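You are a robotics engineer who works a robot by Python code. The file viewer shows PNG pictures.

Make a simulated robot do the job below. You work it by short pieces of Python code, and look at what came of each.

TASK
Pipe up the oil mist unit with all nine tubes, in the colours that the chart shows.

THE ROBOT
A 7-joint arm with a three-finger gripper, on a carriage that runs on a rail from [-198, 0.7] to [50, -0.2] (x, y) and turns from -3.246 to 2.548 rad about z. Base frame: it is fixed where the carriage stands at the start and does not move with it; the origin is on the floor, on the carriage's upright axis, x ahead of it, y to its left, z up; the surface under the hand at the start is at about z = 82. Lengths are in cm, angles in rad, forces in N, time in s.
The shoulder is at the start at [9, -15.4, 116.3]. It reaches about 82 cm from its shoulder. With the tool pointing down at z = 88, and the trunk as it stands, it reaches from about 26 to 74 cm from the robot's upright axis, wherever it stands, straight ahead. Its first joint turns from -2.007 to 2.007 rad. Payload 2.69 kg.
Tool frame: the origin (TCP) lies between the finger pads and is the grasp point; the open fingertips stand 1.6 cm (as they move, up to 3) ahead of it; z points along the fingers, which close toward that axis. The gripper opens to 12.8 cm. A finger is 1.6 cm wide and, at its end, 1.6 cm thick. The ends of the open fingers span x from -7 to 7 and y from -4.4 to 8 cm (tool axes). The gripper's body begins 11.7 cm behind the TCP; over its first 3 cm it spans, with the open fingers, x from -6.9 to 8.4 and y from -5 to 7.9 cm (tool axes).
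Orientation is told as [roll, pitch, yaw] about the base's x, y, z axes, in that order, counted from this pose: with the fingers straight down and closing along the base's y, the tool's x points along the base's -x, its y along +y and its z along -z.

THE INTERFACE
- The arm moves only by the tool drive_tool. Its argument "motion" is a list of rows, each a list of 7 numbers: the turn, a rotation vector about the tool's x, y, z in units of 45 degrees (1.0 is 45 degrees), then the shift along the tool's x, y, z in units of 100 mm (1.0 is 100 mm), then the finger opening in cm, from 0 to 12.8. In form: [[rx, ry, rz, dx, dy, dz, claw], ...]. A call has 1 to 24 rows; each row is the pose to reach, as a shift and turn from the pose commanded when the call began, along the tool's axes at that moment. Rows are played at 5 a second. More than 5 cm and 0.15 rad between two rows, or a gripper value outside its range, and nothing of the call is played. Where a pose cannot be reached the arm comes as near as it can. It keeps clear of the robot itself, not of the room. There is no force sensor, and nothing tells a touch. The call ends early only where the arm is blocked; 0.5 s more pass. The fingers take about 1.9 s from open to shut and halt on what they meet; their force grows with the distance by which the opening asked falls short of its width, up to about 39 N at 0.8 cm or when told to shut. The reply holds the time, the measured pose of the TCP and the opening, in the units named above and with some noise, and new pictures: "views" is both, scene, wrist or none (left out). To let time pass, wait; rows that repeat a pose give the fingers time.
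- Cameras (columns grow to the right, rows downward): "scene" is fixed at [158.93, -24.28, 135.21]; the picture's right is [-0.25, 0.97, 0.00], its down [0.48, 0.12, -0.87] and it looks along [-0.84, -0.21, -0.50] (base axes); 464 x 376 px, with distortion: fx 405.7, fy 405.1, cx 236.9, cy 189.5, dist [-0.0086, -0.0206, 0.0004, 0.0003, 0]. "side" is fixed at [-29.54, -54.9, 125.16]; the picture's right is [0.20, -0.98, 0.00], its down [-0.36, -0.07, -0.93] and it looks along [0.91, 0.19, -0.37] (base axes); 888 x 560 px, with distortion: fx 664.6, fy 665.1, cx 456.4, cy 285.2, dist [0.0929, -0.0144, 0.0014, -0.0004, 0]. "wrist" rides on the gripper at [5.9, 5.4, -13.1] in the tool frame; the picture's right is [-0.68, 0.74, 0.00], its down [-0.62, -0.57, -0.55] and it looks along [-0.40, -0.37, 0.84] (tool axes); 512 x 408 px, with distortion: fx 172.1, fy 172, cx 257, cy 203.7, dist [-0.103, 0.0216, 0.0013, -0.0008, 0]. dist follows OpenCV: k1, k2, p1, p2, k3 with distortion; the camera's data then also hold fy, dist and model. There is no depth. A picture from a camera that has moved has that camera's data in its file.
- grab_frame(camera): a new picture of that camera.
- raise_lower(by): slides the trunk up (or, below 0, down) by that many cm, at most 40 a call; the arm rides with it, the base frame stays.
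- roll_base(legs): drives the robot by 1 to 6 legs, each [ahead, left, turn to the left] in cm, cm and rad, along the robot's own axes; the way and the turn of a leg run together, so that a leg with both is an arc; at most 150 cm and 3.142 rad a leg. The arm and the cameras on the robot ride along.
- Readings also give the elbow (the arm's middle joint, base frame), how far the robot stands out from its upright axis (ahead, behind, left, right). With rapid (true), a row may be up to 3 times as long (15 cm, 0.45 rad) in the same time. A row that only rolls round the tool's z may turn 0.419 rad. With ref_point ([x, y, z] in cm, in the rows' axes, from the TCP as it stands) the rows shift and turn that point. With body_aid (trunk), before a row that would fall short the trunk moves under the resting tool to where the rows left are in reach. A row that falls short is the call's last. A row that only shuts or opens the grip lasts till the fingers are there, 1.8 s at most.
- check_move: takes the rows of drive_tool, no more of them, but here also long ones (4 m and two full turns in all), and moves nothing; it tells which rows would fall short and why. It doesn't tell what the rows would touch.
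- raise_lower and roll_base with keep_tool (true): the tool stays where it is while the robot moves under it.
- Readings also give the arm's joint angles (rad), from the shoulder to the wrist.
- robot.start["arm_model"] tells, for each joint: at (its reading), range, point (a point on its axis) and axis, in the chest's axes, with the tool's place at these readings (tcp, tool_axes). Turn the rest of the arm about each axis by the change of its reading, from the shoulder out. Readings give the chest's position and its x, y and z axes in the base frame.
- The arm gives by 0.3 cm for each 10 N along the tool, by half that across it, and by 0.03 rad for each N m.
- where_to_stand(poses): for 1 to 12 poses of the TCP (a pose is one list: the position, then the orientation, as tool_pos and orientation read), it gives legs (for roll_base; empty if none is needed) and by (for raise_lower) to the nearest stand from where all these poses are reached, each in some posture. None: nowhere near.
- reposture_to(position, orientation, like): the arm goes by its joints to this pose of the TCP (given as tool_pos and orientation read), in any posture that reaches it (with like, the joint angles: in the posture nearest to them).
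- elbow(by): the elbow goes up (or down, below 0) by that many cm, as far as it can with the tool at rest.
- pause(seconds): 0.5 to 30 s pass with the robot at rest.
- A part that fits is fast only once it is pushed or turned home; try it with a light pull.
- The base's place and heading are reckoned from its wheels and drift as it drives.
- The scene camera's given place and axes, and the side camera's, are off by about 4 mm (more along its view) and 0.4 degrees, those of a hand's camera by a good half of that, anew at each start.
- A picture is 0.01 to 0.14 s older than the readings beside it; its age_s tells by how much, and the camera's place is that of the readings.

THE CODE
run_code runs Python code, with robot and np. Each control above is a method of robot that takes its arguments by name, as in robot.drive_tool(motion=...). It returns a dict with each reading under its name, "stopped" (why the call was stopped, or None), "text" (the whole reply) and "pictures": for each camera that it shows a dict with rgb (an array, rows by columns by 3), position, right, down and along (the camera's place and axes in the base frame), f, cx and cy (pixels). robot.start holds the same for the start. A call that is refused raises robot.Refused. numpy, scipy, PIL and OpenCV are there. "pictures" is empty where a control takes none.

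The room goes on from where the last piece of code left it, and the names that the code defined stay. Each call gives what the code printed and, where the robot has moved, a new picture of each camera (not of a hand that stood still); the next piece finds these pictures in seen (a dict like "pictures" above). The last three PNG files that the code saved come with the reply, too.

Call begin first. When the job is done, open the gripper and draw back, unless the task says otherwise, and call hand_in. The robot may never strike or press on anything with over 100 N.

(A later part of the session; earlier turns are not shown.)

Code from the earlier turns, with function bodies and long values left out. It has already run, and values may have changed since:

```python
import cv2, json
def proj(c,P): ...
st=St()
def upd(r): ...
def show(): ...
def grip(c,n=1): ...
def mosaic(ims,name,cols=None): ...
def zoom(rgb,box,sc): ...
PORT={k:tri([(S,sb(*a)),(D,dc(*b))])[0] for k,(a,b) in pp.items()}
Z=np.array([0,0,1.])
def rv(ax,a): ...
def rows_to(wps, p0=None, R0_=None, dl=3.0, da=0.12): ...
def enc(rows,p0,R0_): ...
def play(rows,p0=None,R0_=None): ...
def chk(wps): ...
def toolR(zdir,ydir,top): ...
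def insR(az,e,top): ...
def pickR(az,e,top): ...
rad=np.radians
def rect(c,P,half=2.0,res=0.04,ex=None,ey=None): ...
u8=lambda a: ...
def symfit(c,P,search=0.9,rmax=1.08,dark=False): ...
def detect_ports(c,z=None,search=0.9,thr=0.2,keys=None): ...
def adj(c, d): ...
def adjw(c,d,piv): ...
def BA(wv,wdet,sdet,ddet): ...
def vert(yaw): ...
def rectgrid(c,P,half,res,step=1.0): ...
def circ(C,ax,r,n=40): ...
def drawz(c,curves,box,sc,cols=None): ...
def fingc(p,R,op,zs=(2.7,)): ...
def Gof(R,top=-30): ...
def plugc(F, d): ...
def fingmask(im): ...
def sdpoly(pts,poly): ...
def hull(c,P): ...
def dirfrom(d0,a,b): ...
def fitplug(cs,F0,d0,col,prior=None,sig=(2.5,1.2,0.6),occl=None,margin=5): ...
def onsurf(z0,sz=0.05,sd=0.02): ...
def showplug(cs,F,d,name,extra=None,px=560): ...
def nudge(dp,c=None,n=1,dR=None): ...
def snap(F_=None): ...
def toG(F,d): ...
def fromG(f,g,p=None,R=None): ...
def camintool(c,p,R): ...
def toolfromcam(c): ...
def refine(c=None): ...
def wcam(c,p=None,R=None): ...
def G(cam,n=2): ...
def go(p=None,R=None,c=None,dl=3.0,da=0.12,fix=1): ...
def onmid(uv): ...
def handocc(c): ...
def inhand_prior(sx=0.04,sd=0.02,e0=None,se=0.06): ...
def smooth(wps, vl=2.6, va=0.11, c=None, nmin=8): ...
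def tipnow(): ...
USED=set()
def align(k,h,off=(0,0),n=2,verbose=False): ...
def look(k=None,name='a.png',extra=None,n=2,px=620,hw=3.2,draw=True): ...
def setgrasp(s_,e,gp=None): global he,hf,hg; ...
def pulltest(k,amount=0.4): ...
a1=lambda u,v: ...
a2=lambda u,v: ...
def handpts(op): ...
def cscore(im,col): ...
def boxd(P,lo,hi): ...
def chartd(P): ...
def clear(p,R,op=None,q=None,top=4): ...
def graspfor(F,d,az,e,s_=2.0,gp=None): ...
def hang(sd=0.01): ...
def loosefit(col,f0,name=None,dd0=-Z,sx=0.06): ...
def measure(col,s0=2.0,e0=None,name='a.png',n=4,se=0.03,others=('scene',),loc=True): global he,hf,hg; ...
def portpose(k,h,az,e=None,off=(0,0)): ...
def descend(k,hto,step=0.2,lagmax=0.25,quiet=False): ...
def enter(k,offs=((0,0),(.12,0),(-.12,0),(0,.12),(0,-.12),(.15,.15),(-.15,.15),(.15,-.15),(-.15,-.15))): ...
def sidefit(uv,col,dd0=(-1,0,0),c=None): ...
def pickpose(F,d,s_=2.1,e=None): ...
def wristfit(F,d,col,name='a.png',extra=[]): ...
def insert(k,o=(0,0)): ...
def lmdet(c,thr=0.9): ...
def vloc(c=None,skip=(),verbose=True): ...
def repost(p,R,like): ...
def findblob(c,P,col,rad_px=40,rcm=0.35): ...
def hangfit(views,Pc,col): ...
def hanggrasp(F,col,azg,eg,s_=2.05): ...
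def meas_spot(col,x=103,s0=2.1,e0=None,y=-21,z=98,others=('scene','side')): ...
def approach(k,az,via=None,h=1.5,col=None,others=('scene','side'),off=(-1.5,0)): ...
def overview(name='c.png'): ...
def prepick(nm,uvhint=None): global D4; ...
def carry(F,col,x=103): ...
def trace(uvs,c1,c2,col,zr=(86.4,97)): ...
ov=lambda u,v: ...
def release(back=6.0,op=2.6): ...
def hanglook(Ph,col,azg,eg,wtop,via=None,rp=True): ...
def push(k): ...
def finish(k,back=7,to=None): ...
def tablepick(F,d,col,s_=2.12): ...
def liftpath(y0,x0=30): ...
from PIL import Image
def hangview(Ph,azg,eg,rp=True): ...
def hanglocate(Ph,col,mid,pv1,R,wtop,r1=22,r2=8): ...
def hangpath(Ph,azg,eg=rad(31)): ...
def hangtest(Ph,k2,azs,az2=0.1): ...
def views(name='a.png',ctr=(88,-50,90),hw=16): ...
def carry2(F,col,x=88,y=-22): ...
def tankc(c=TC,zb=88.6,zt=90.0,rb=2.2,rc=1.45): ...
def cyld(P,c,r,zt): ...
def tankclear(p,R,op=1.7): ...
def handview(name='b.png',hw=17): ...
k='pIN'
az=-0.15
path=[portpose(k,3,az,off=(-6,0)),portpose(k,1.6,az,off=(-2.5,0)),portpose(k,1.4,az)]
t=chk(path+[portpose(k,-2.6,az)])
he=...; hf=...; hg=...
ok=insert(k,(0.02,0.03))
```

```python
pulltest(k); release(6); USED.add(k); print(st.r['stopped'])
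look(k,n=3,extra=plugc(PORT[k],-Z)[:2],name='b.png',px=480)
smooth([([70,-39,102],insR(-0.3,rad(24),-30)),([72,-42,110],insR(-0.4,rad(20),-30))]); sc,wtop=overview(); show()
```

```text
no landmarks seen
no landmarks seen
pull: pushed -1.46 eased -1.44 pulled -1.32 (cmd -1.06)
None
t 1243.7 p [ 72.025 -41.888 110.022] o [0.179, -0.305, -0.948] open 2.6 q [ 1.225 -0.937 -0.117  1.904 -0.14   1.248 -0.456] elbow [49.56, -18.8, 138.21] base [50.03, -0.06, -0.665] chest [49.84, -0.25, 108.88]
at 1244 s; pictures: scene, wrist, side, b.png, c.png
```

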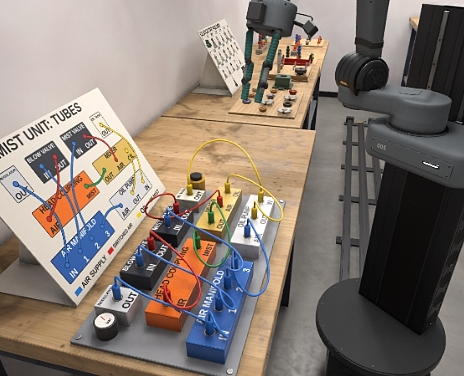

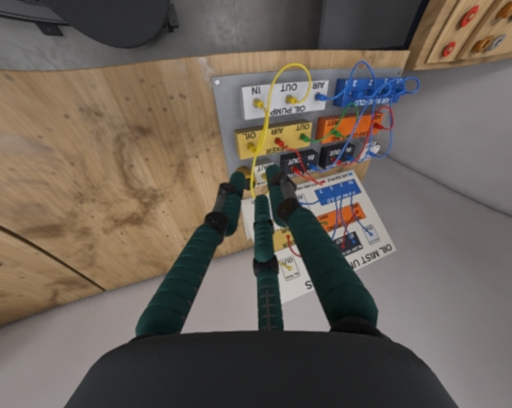

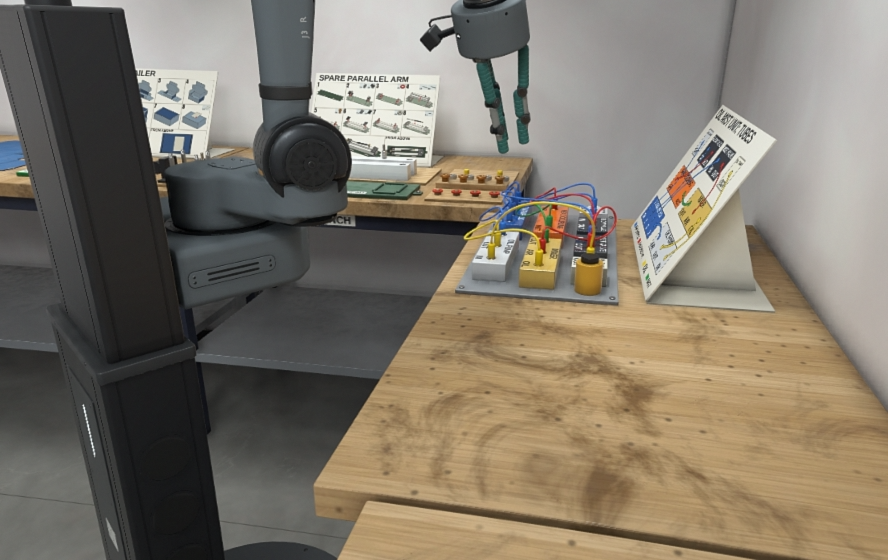

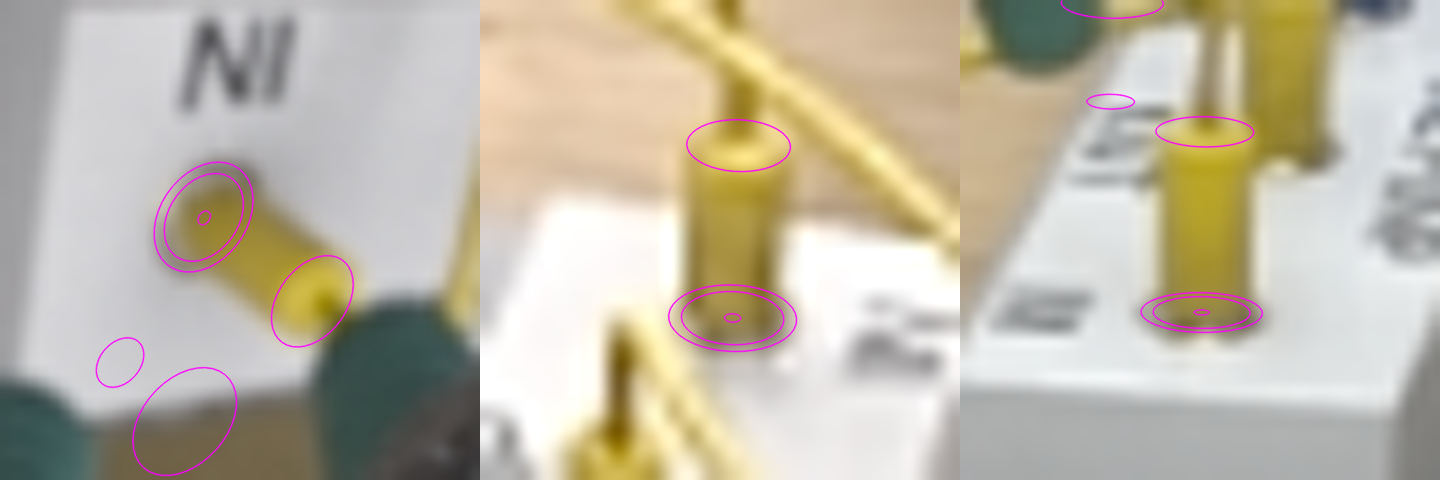

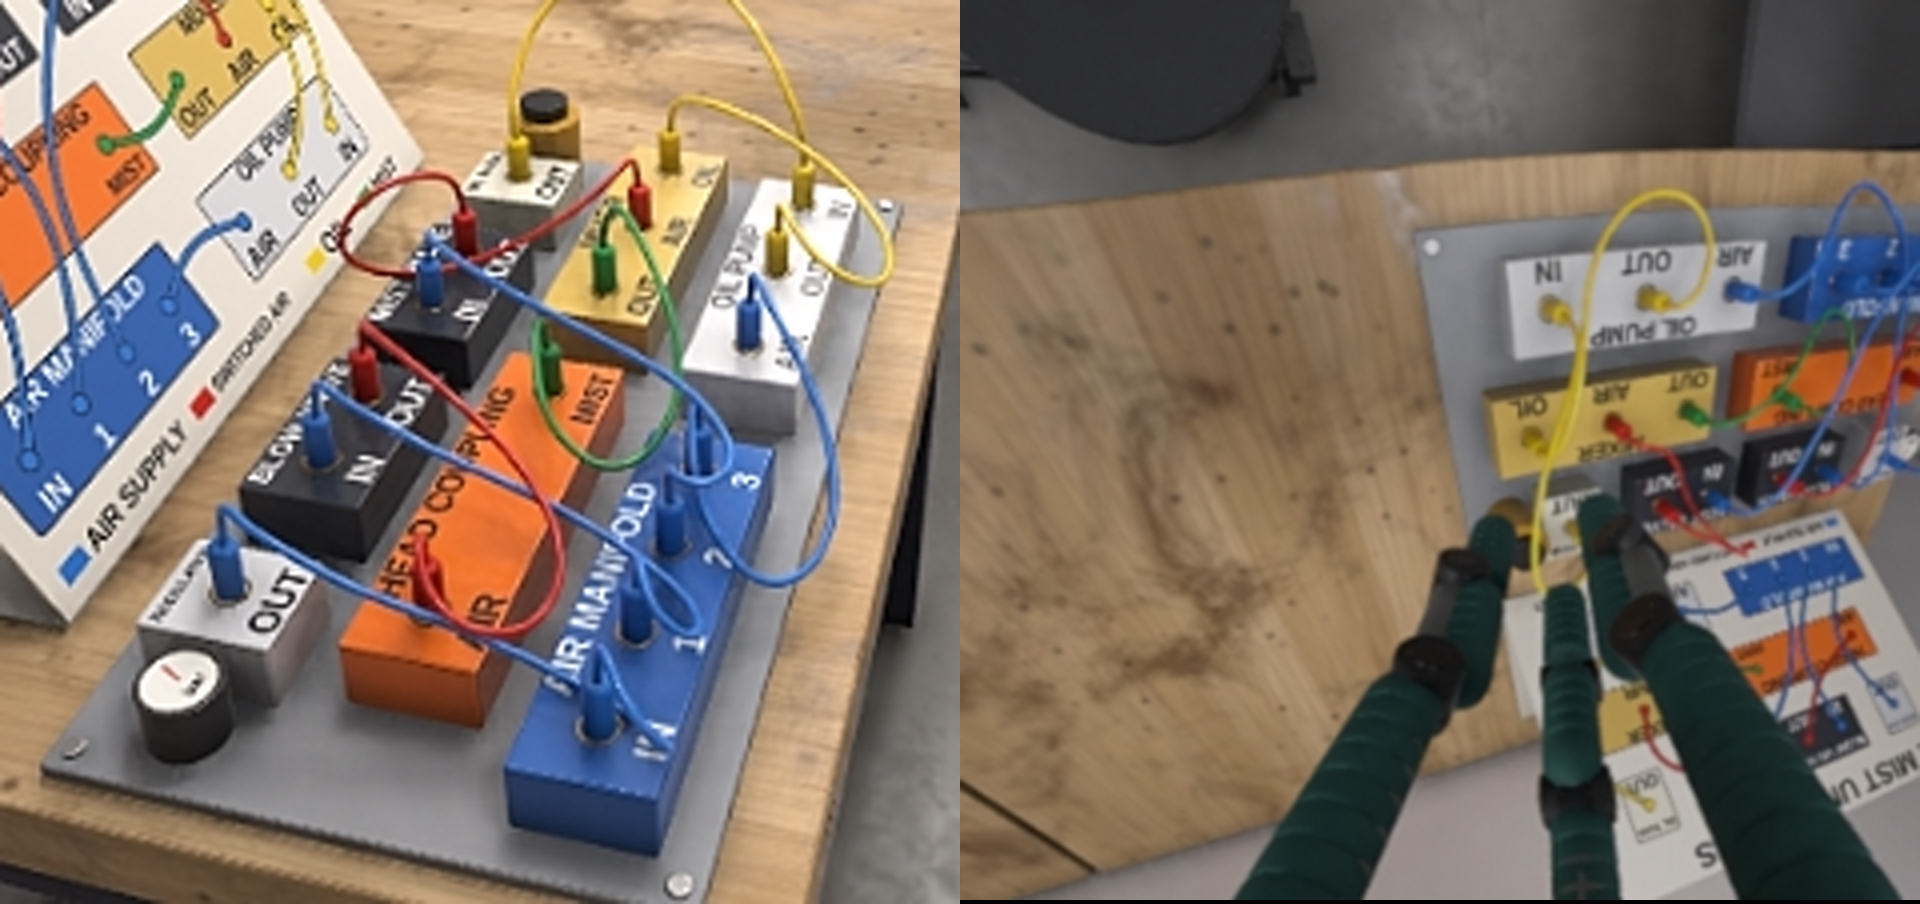

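```python
smooth([([84,-44,116],insR(-0.9,rad(28),-30)),([98,-42,114],insR(-1.5,rad(30),-30))]); grip(8,3); upd(robot.pause(seconds=2))
sc=G('scene',6); ims=[]
for kk in ['rOUT','mIN','m1','bIN','m2','vIN','m3','pAIR','bOUT','hAIR','vOUT','xAIR','xOUT','hMIST','tOUT','pIN','pOUT','xOIL']:
    ctr=PORT[kk]+Z*1.25; uv=proj(sc,[ctr])[0]; h=int(round(2.3*sc['f']/((ctr-sc['position'])@sc['along'])))
    c=dict(sc); c['rgb']=u8(255*(sc['avg']/255)**0.75)
    im=drawz(c,plugc(PORT[kk],-Z)[:2],(uv[0]-h,uv[1]-h,uv[0]+h,uv[1]+h),155/h); im=np.ascontiguousarray(im); cv2.putText(im,kk,(5,24),cv2.FONT_HERSHEY_SIMPLEX,0.8,(0,255,255),2); ims.append(im)
mosaic(ims,'a.png',6)
w=G('wrist',5); Image.fromarray(zoom(w['rgb'][::-1,::-1].copy(),(60,40,452,388),4)).save('b.png')
Image.fromarray(zoom(sc['rgb'],(0,80,300,376),5)).save('c.png'); show()
```

```text
t 1251.1 p [ 98.069 -42.007 114.002] o [0.281, -0.441, -2.085] open 7.94 q [ 0.271 -0.602  0.295  1.309 -0.96   1.599  1.276] elbow [75.09, -19.98, 135.71] base [50.03, -0.06, -0.665] chest [49.71, -0.13, 109.24]
at 1251 s; pictures: scene, wrist, side, a.png, b.png, c.png
```

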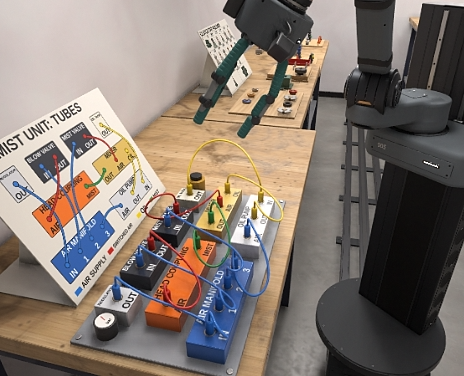

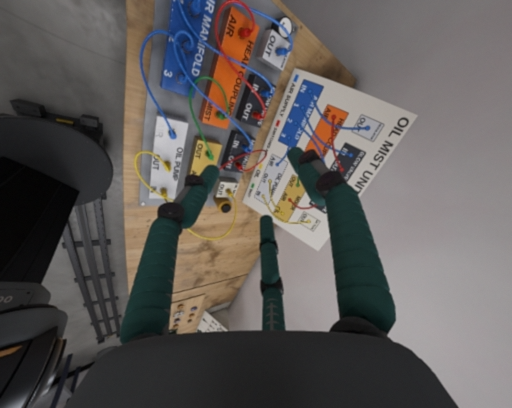

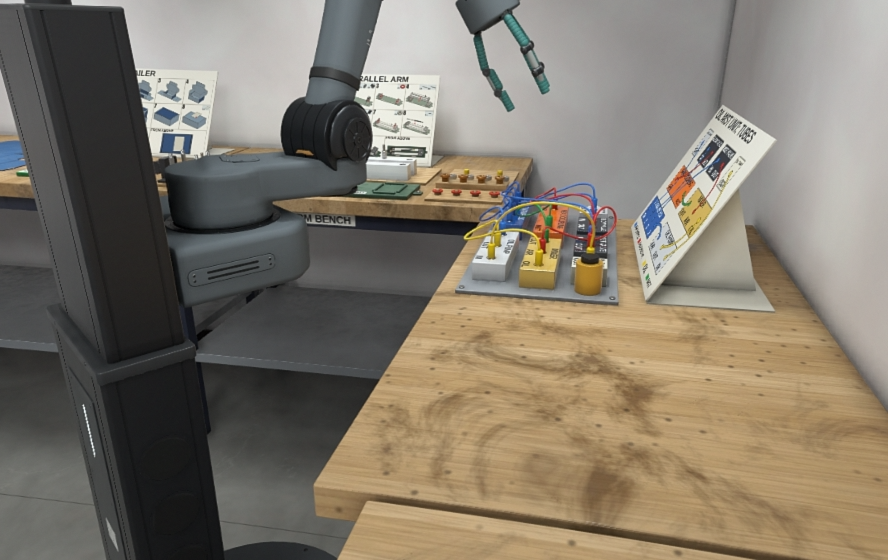

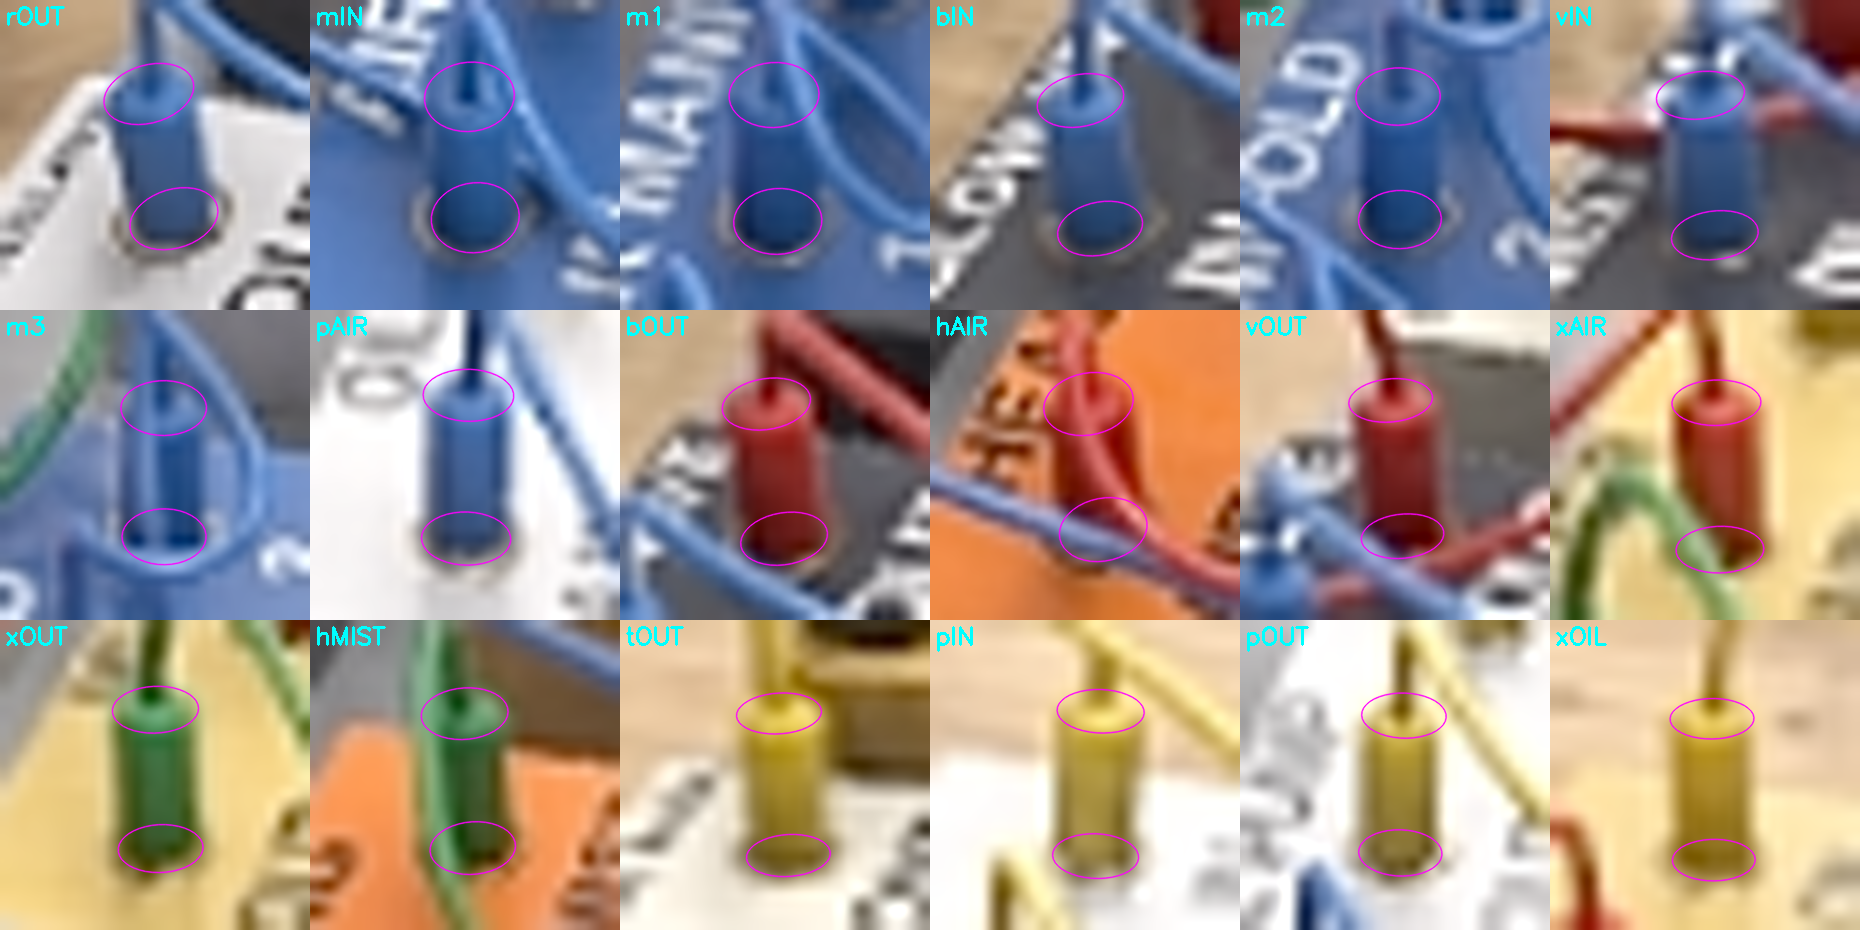

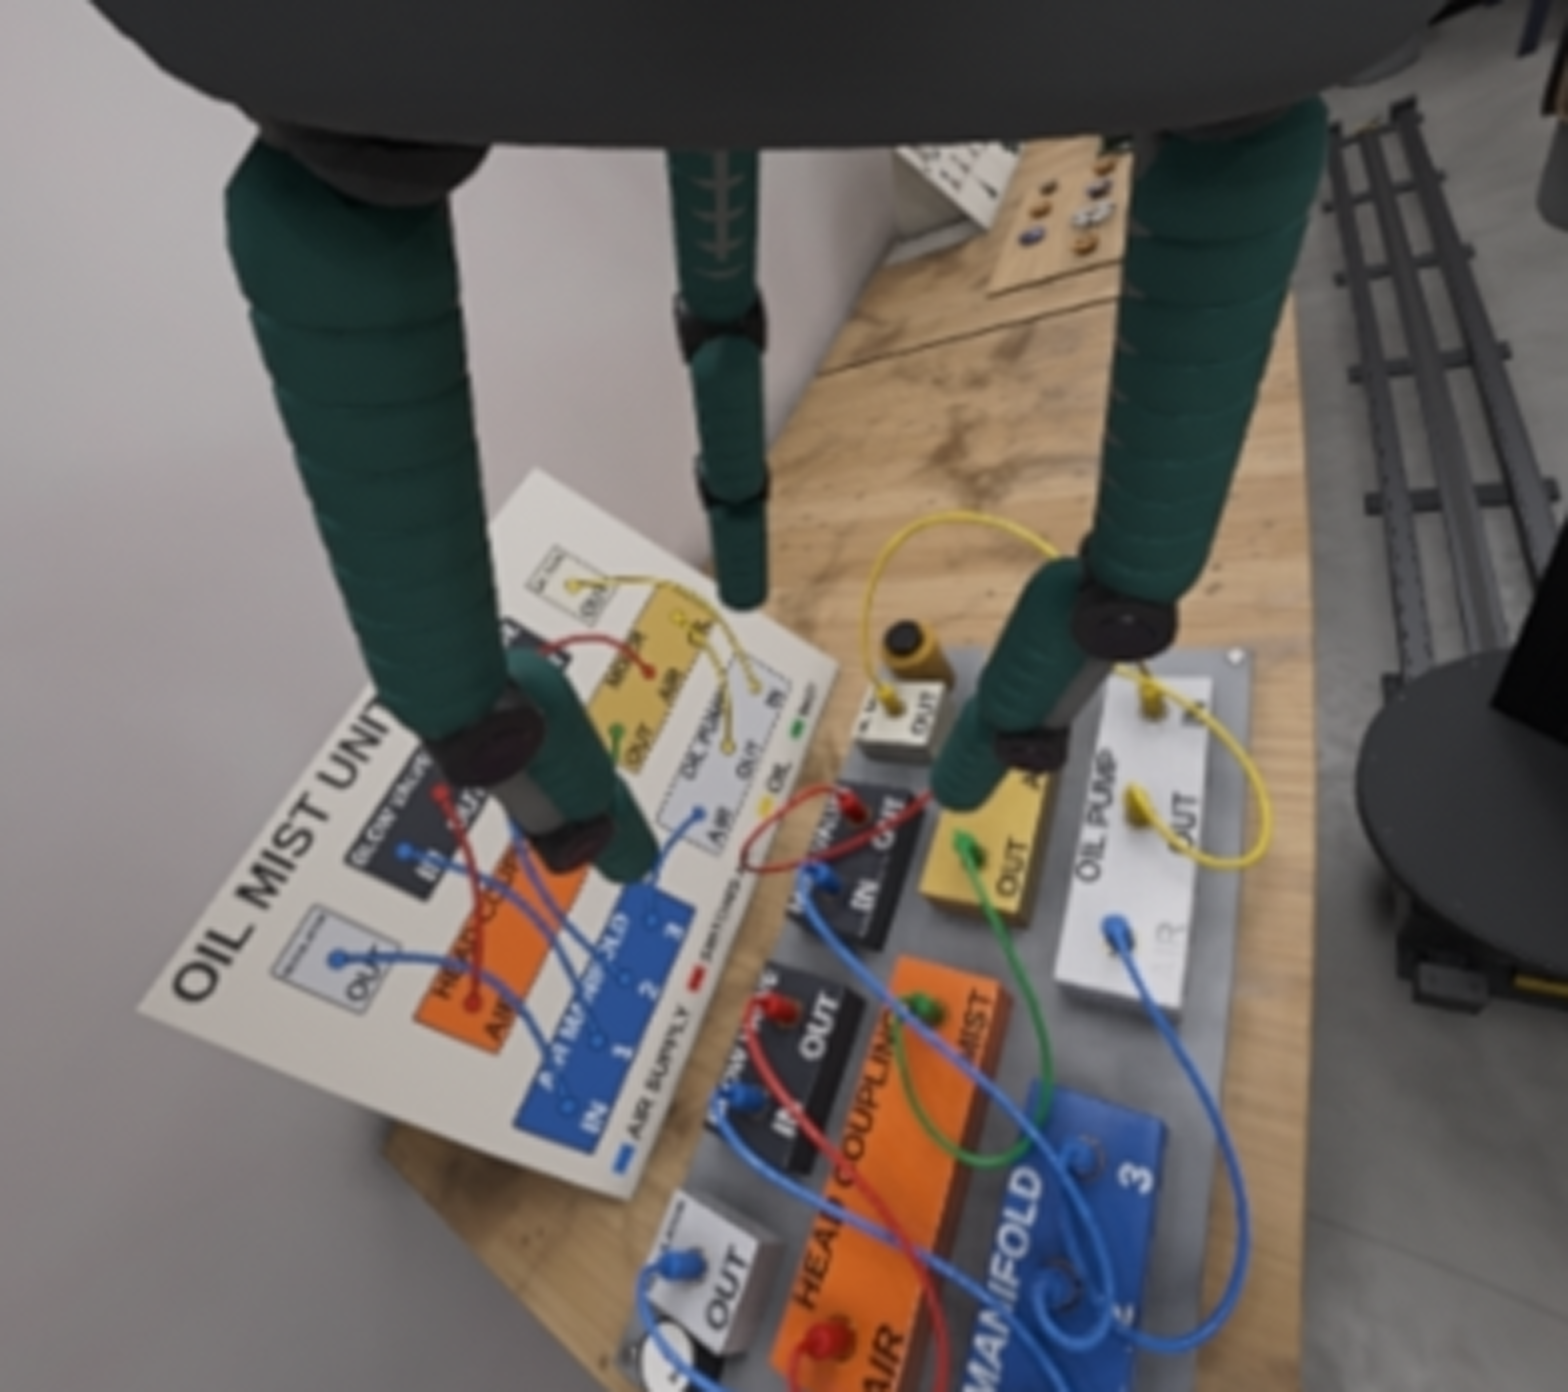

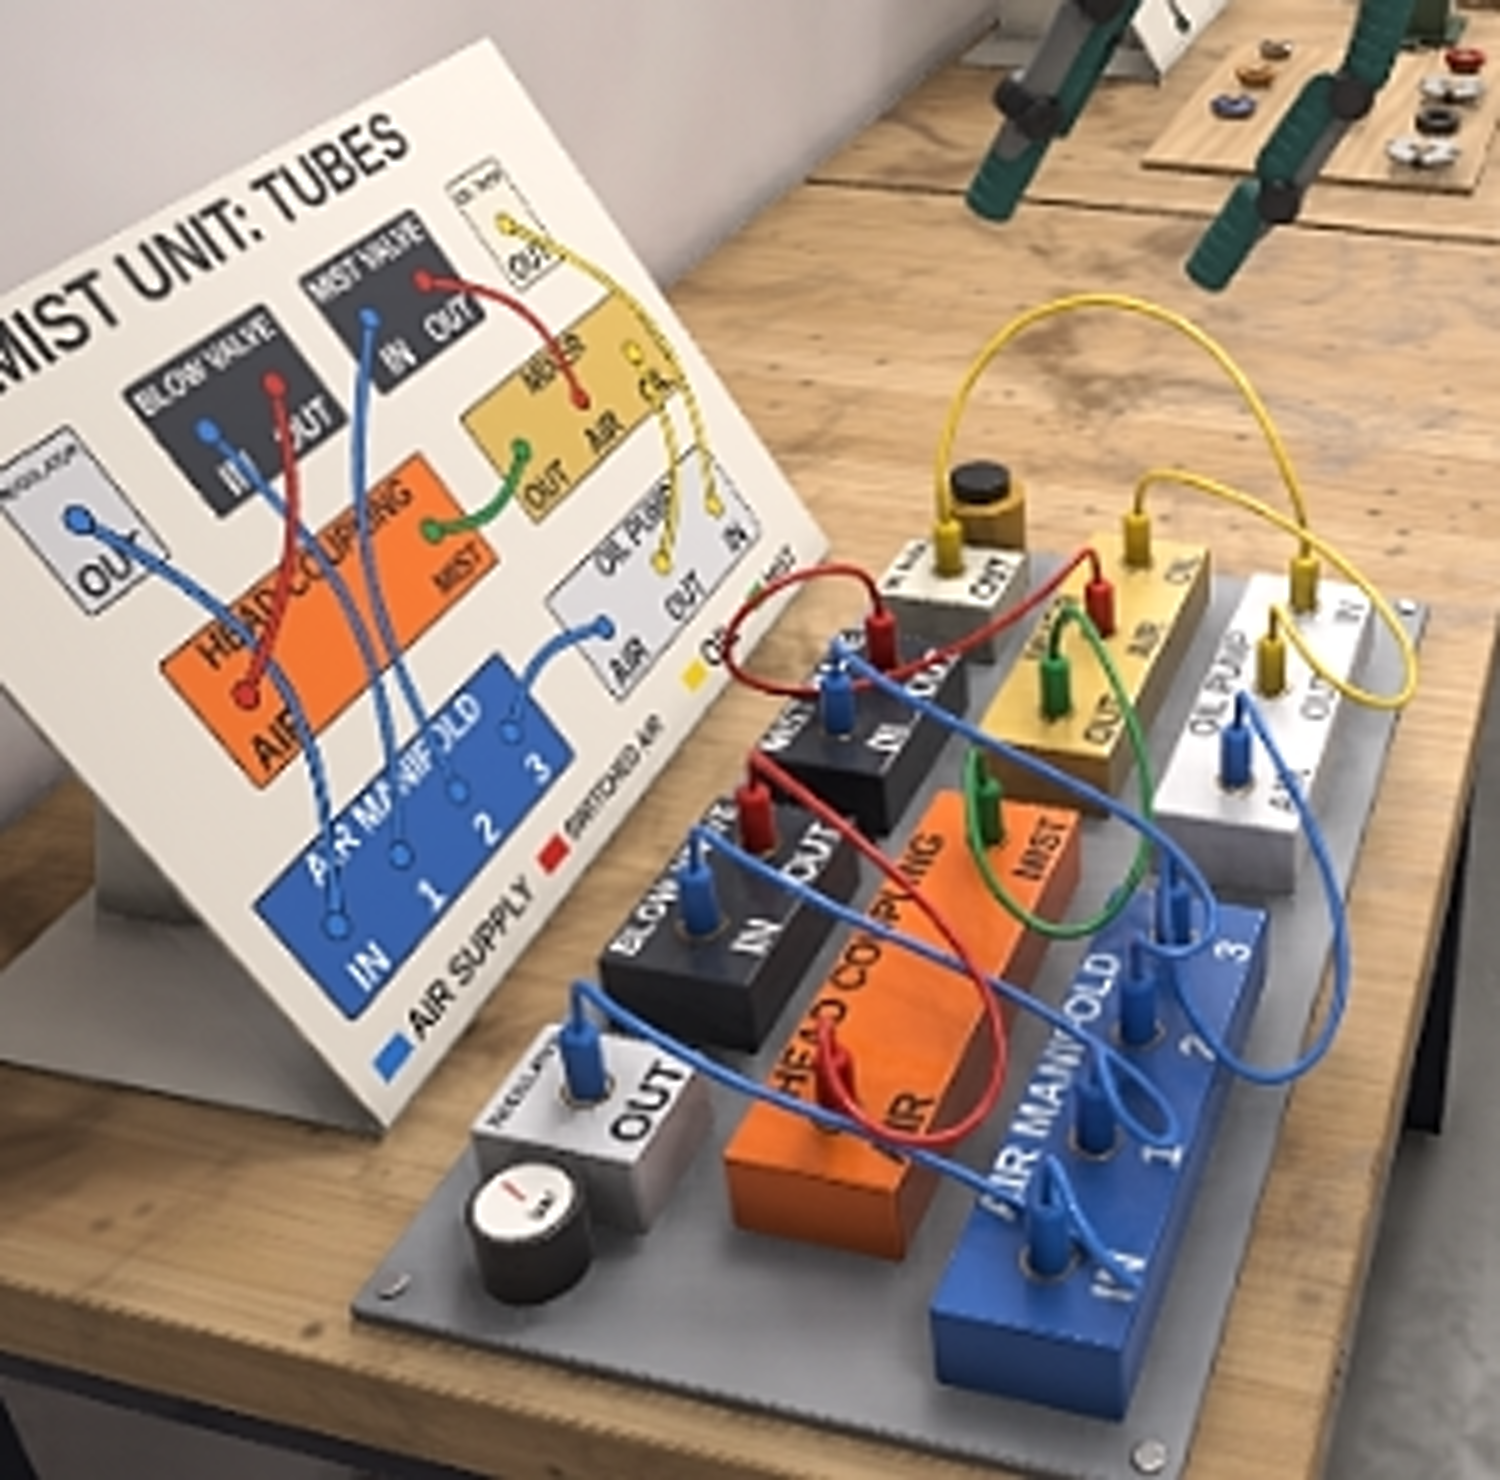

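```python
path=[([96,-20,118],insR(-1.0,rad(22),-30))]; print(chk(path)); smooth(path); upd(robot.pause(seconds=5)); show()
sc2=G('scene',6); df=np.abs(sc2['avg']-sc['avg']).max(2)[150:376,60:300]; print(df.max(),np.percentile(df,99.5))
Image.fromarray(zoom(sc2['rgb'],(60,130,300,376),5)).save('a.png')
```

```text
every row is in reach
t 1259.4 p [ 96.06 -20.03 117.93] o [0.198, -0.335, -1.559] open 7.94 q [ 0.11  -0.93  -0.045  1.517 -0.934  1.834  1.093] elbow [67.99, -14.73, 138.16] base [50.03, -0.06, -0.665] chest [49.82, -0.23, 109.29]
60.16667 38.0
at 1259 s; pictures: scene, wrist, side, a.png
```

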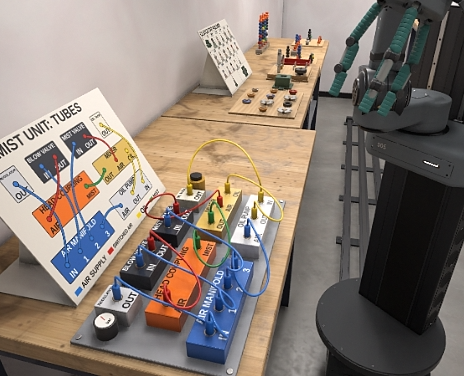

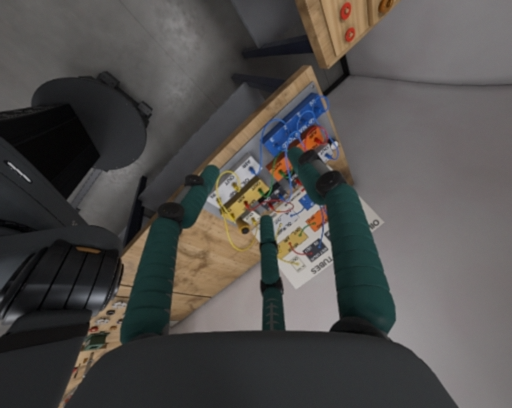

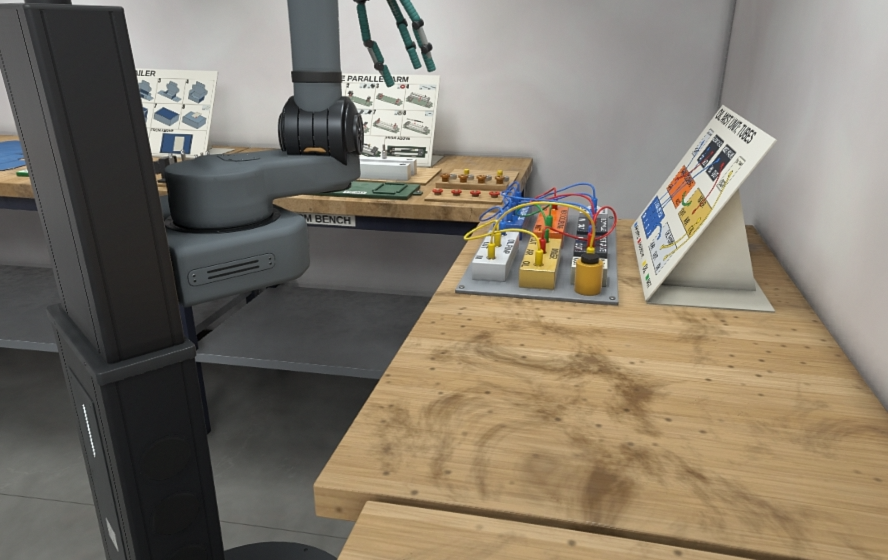

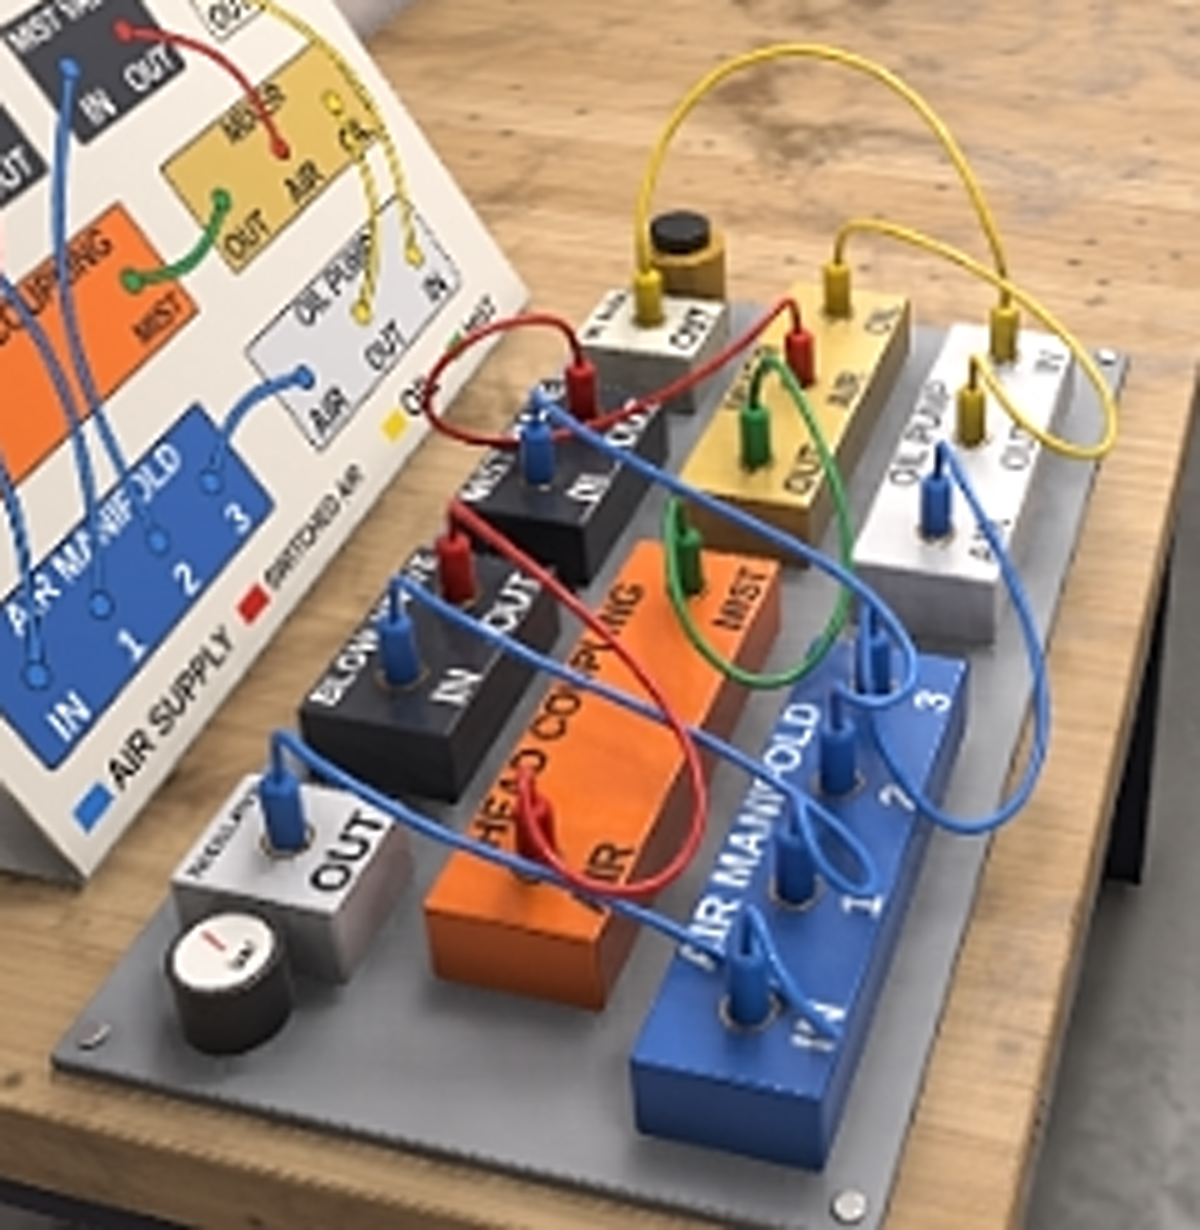

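Request:
hand_in()

```text
Handed in.
```

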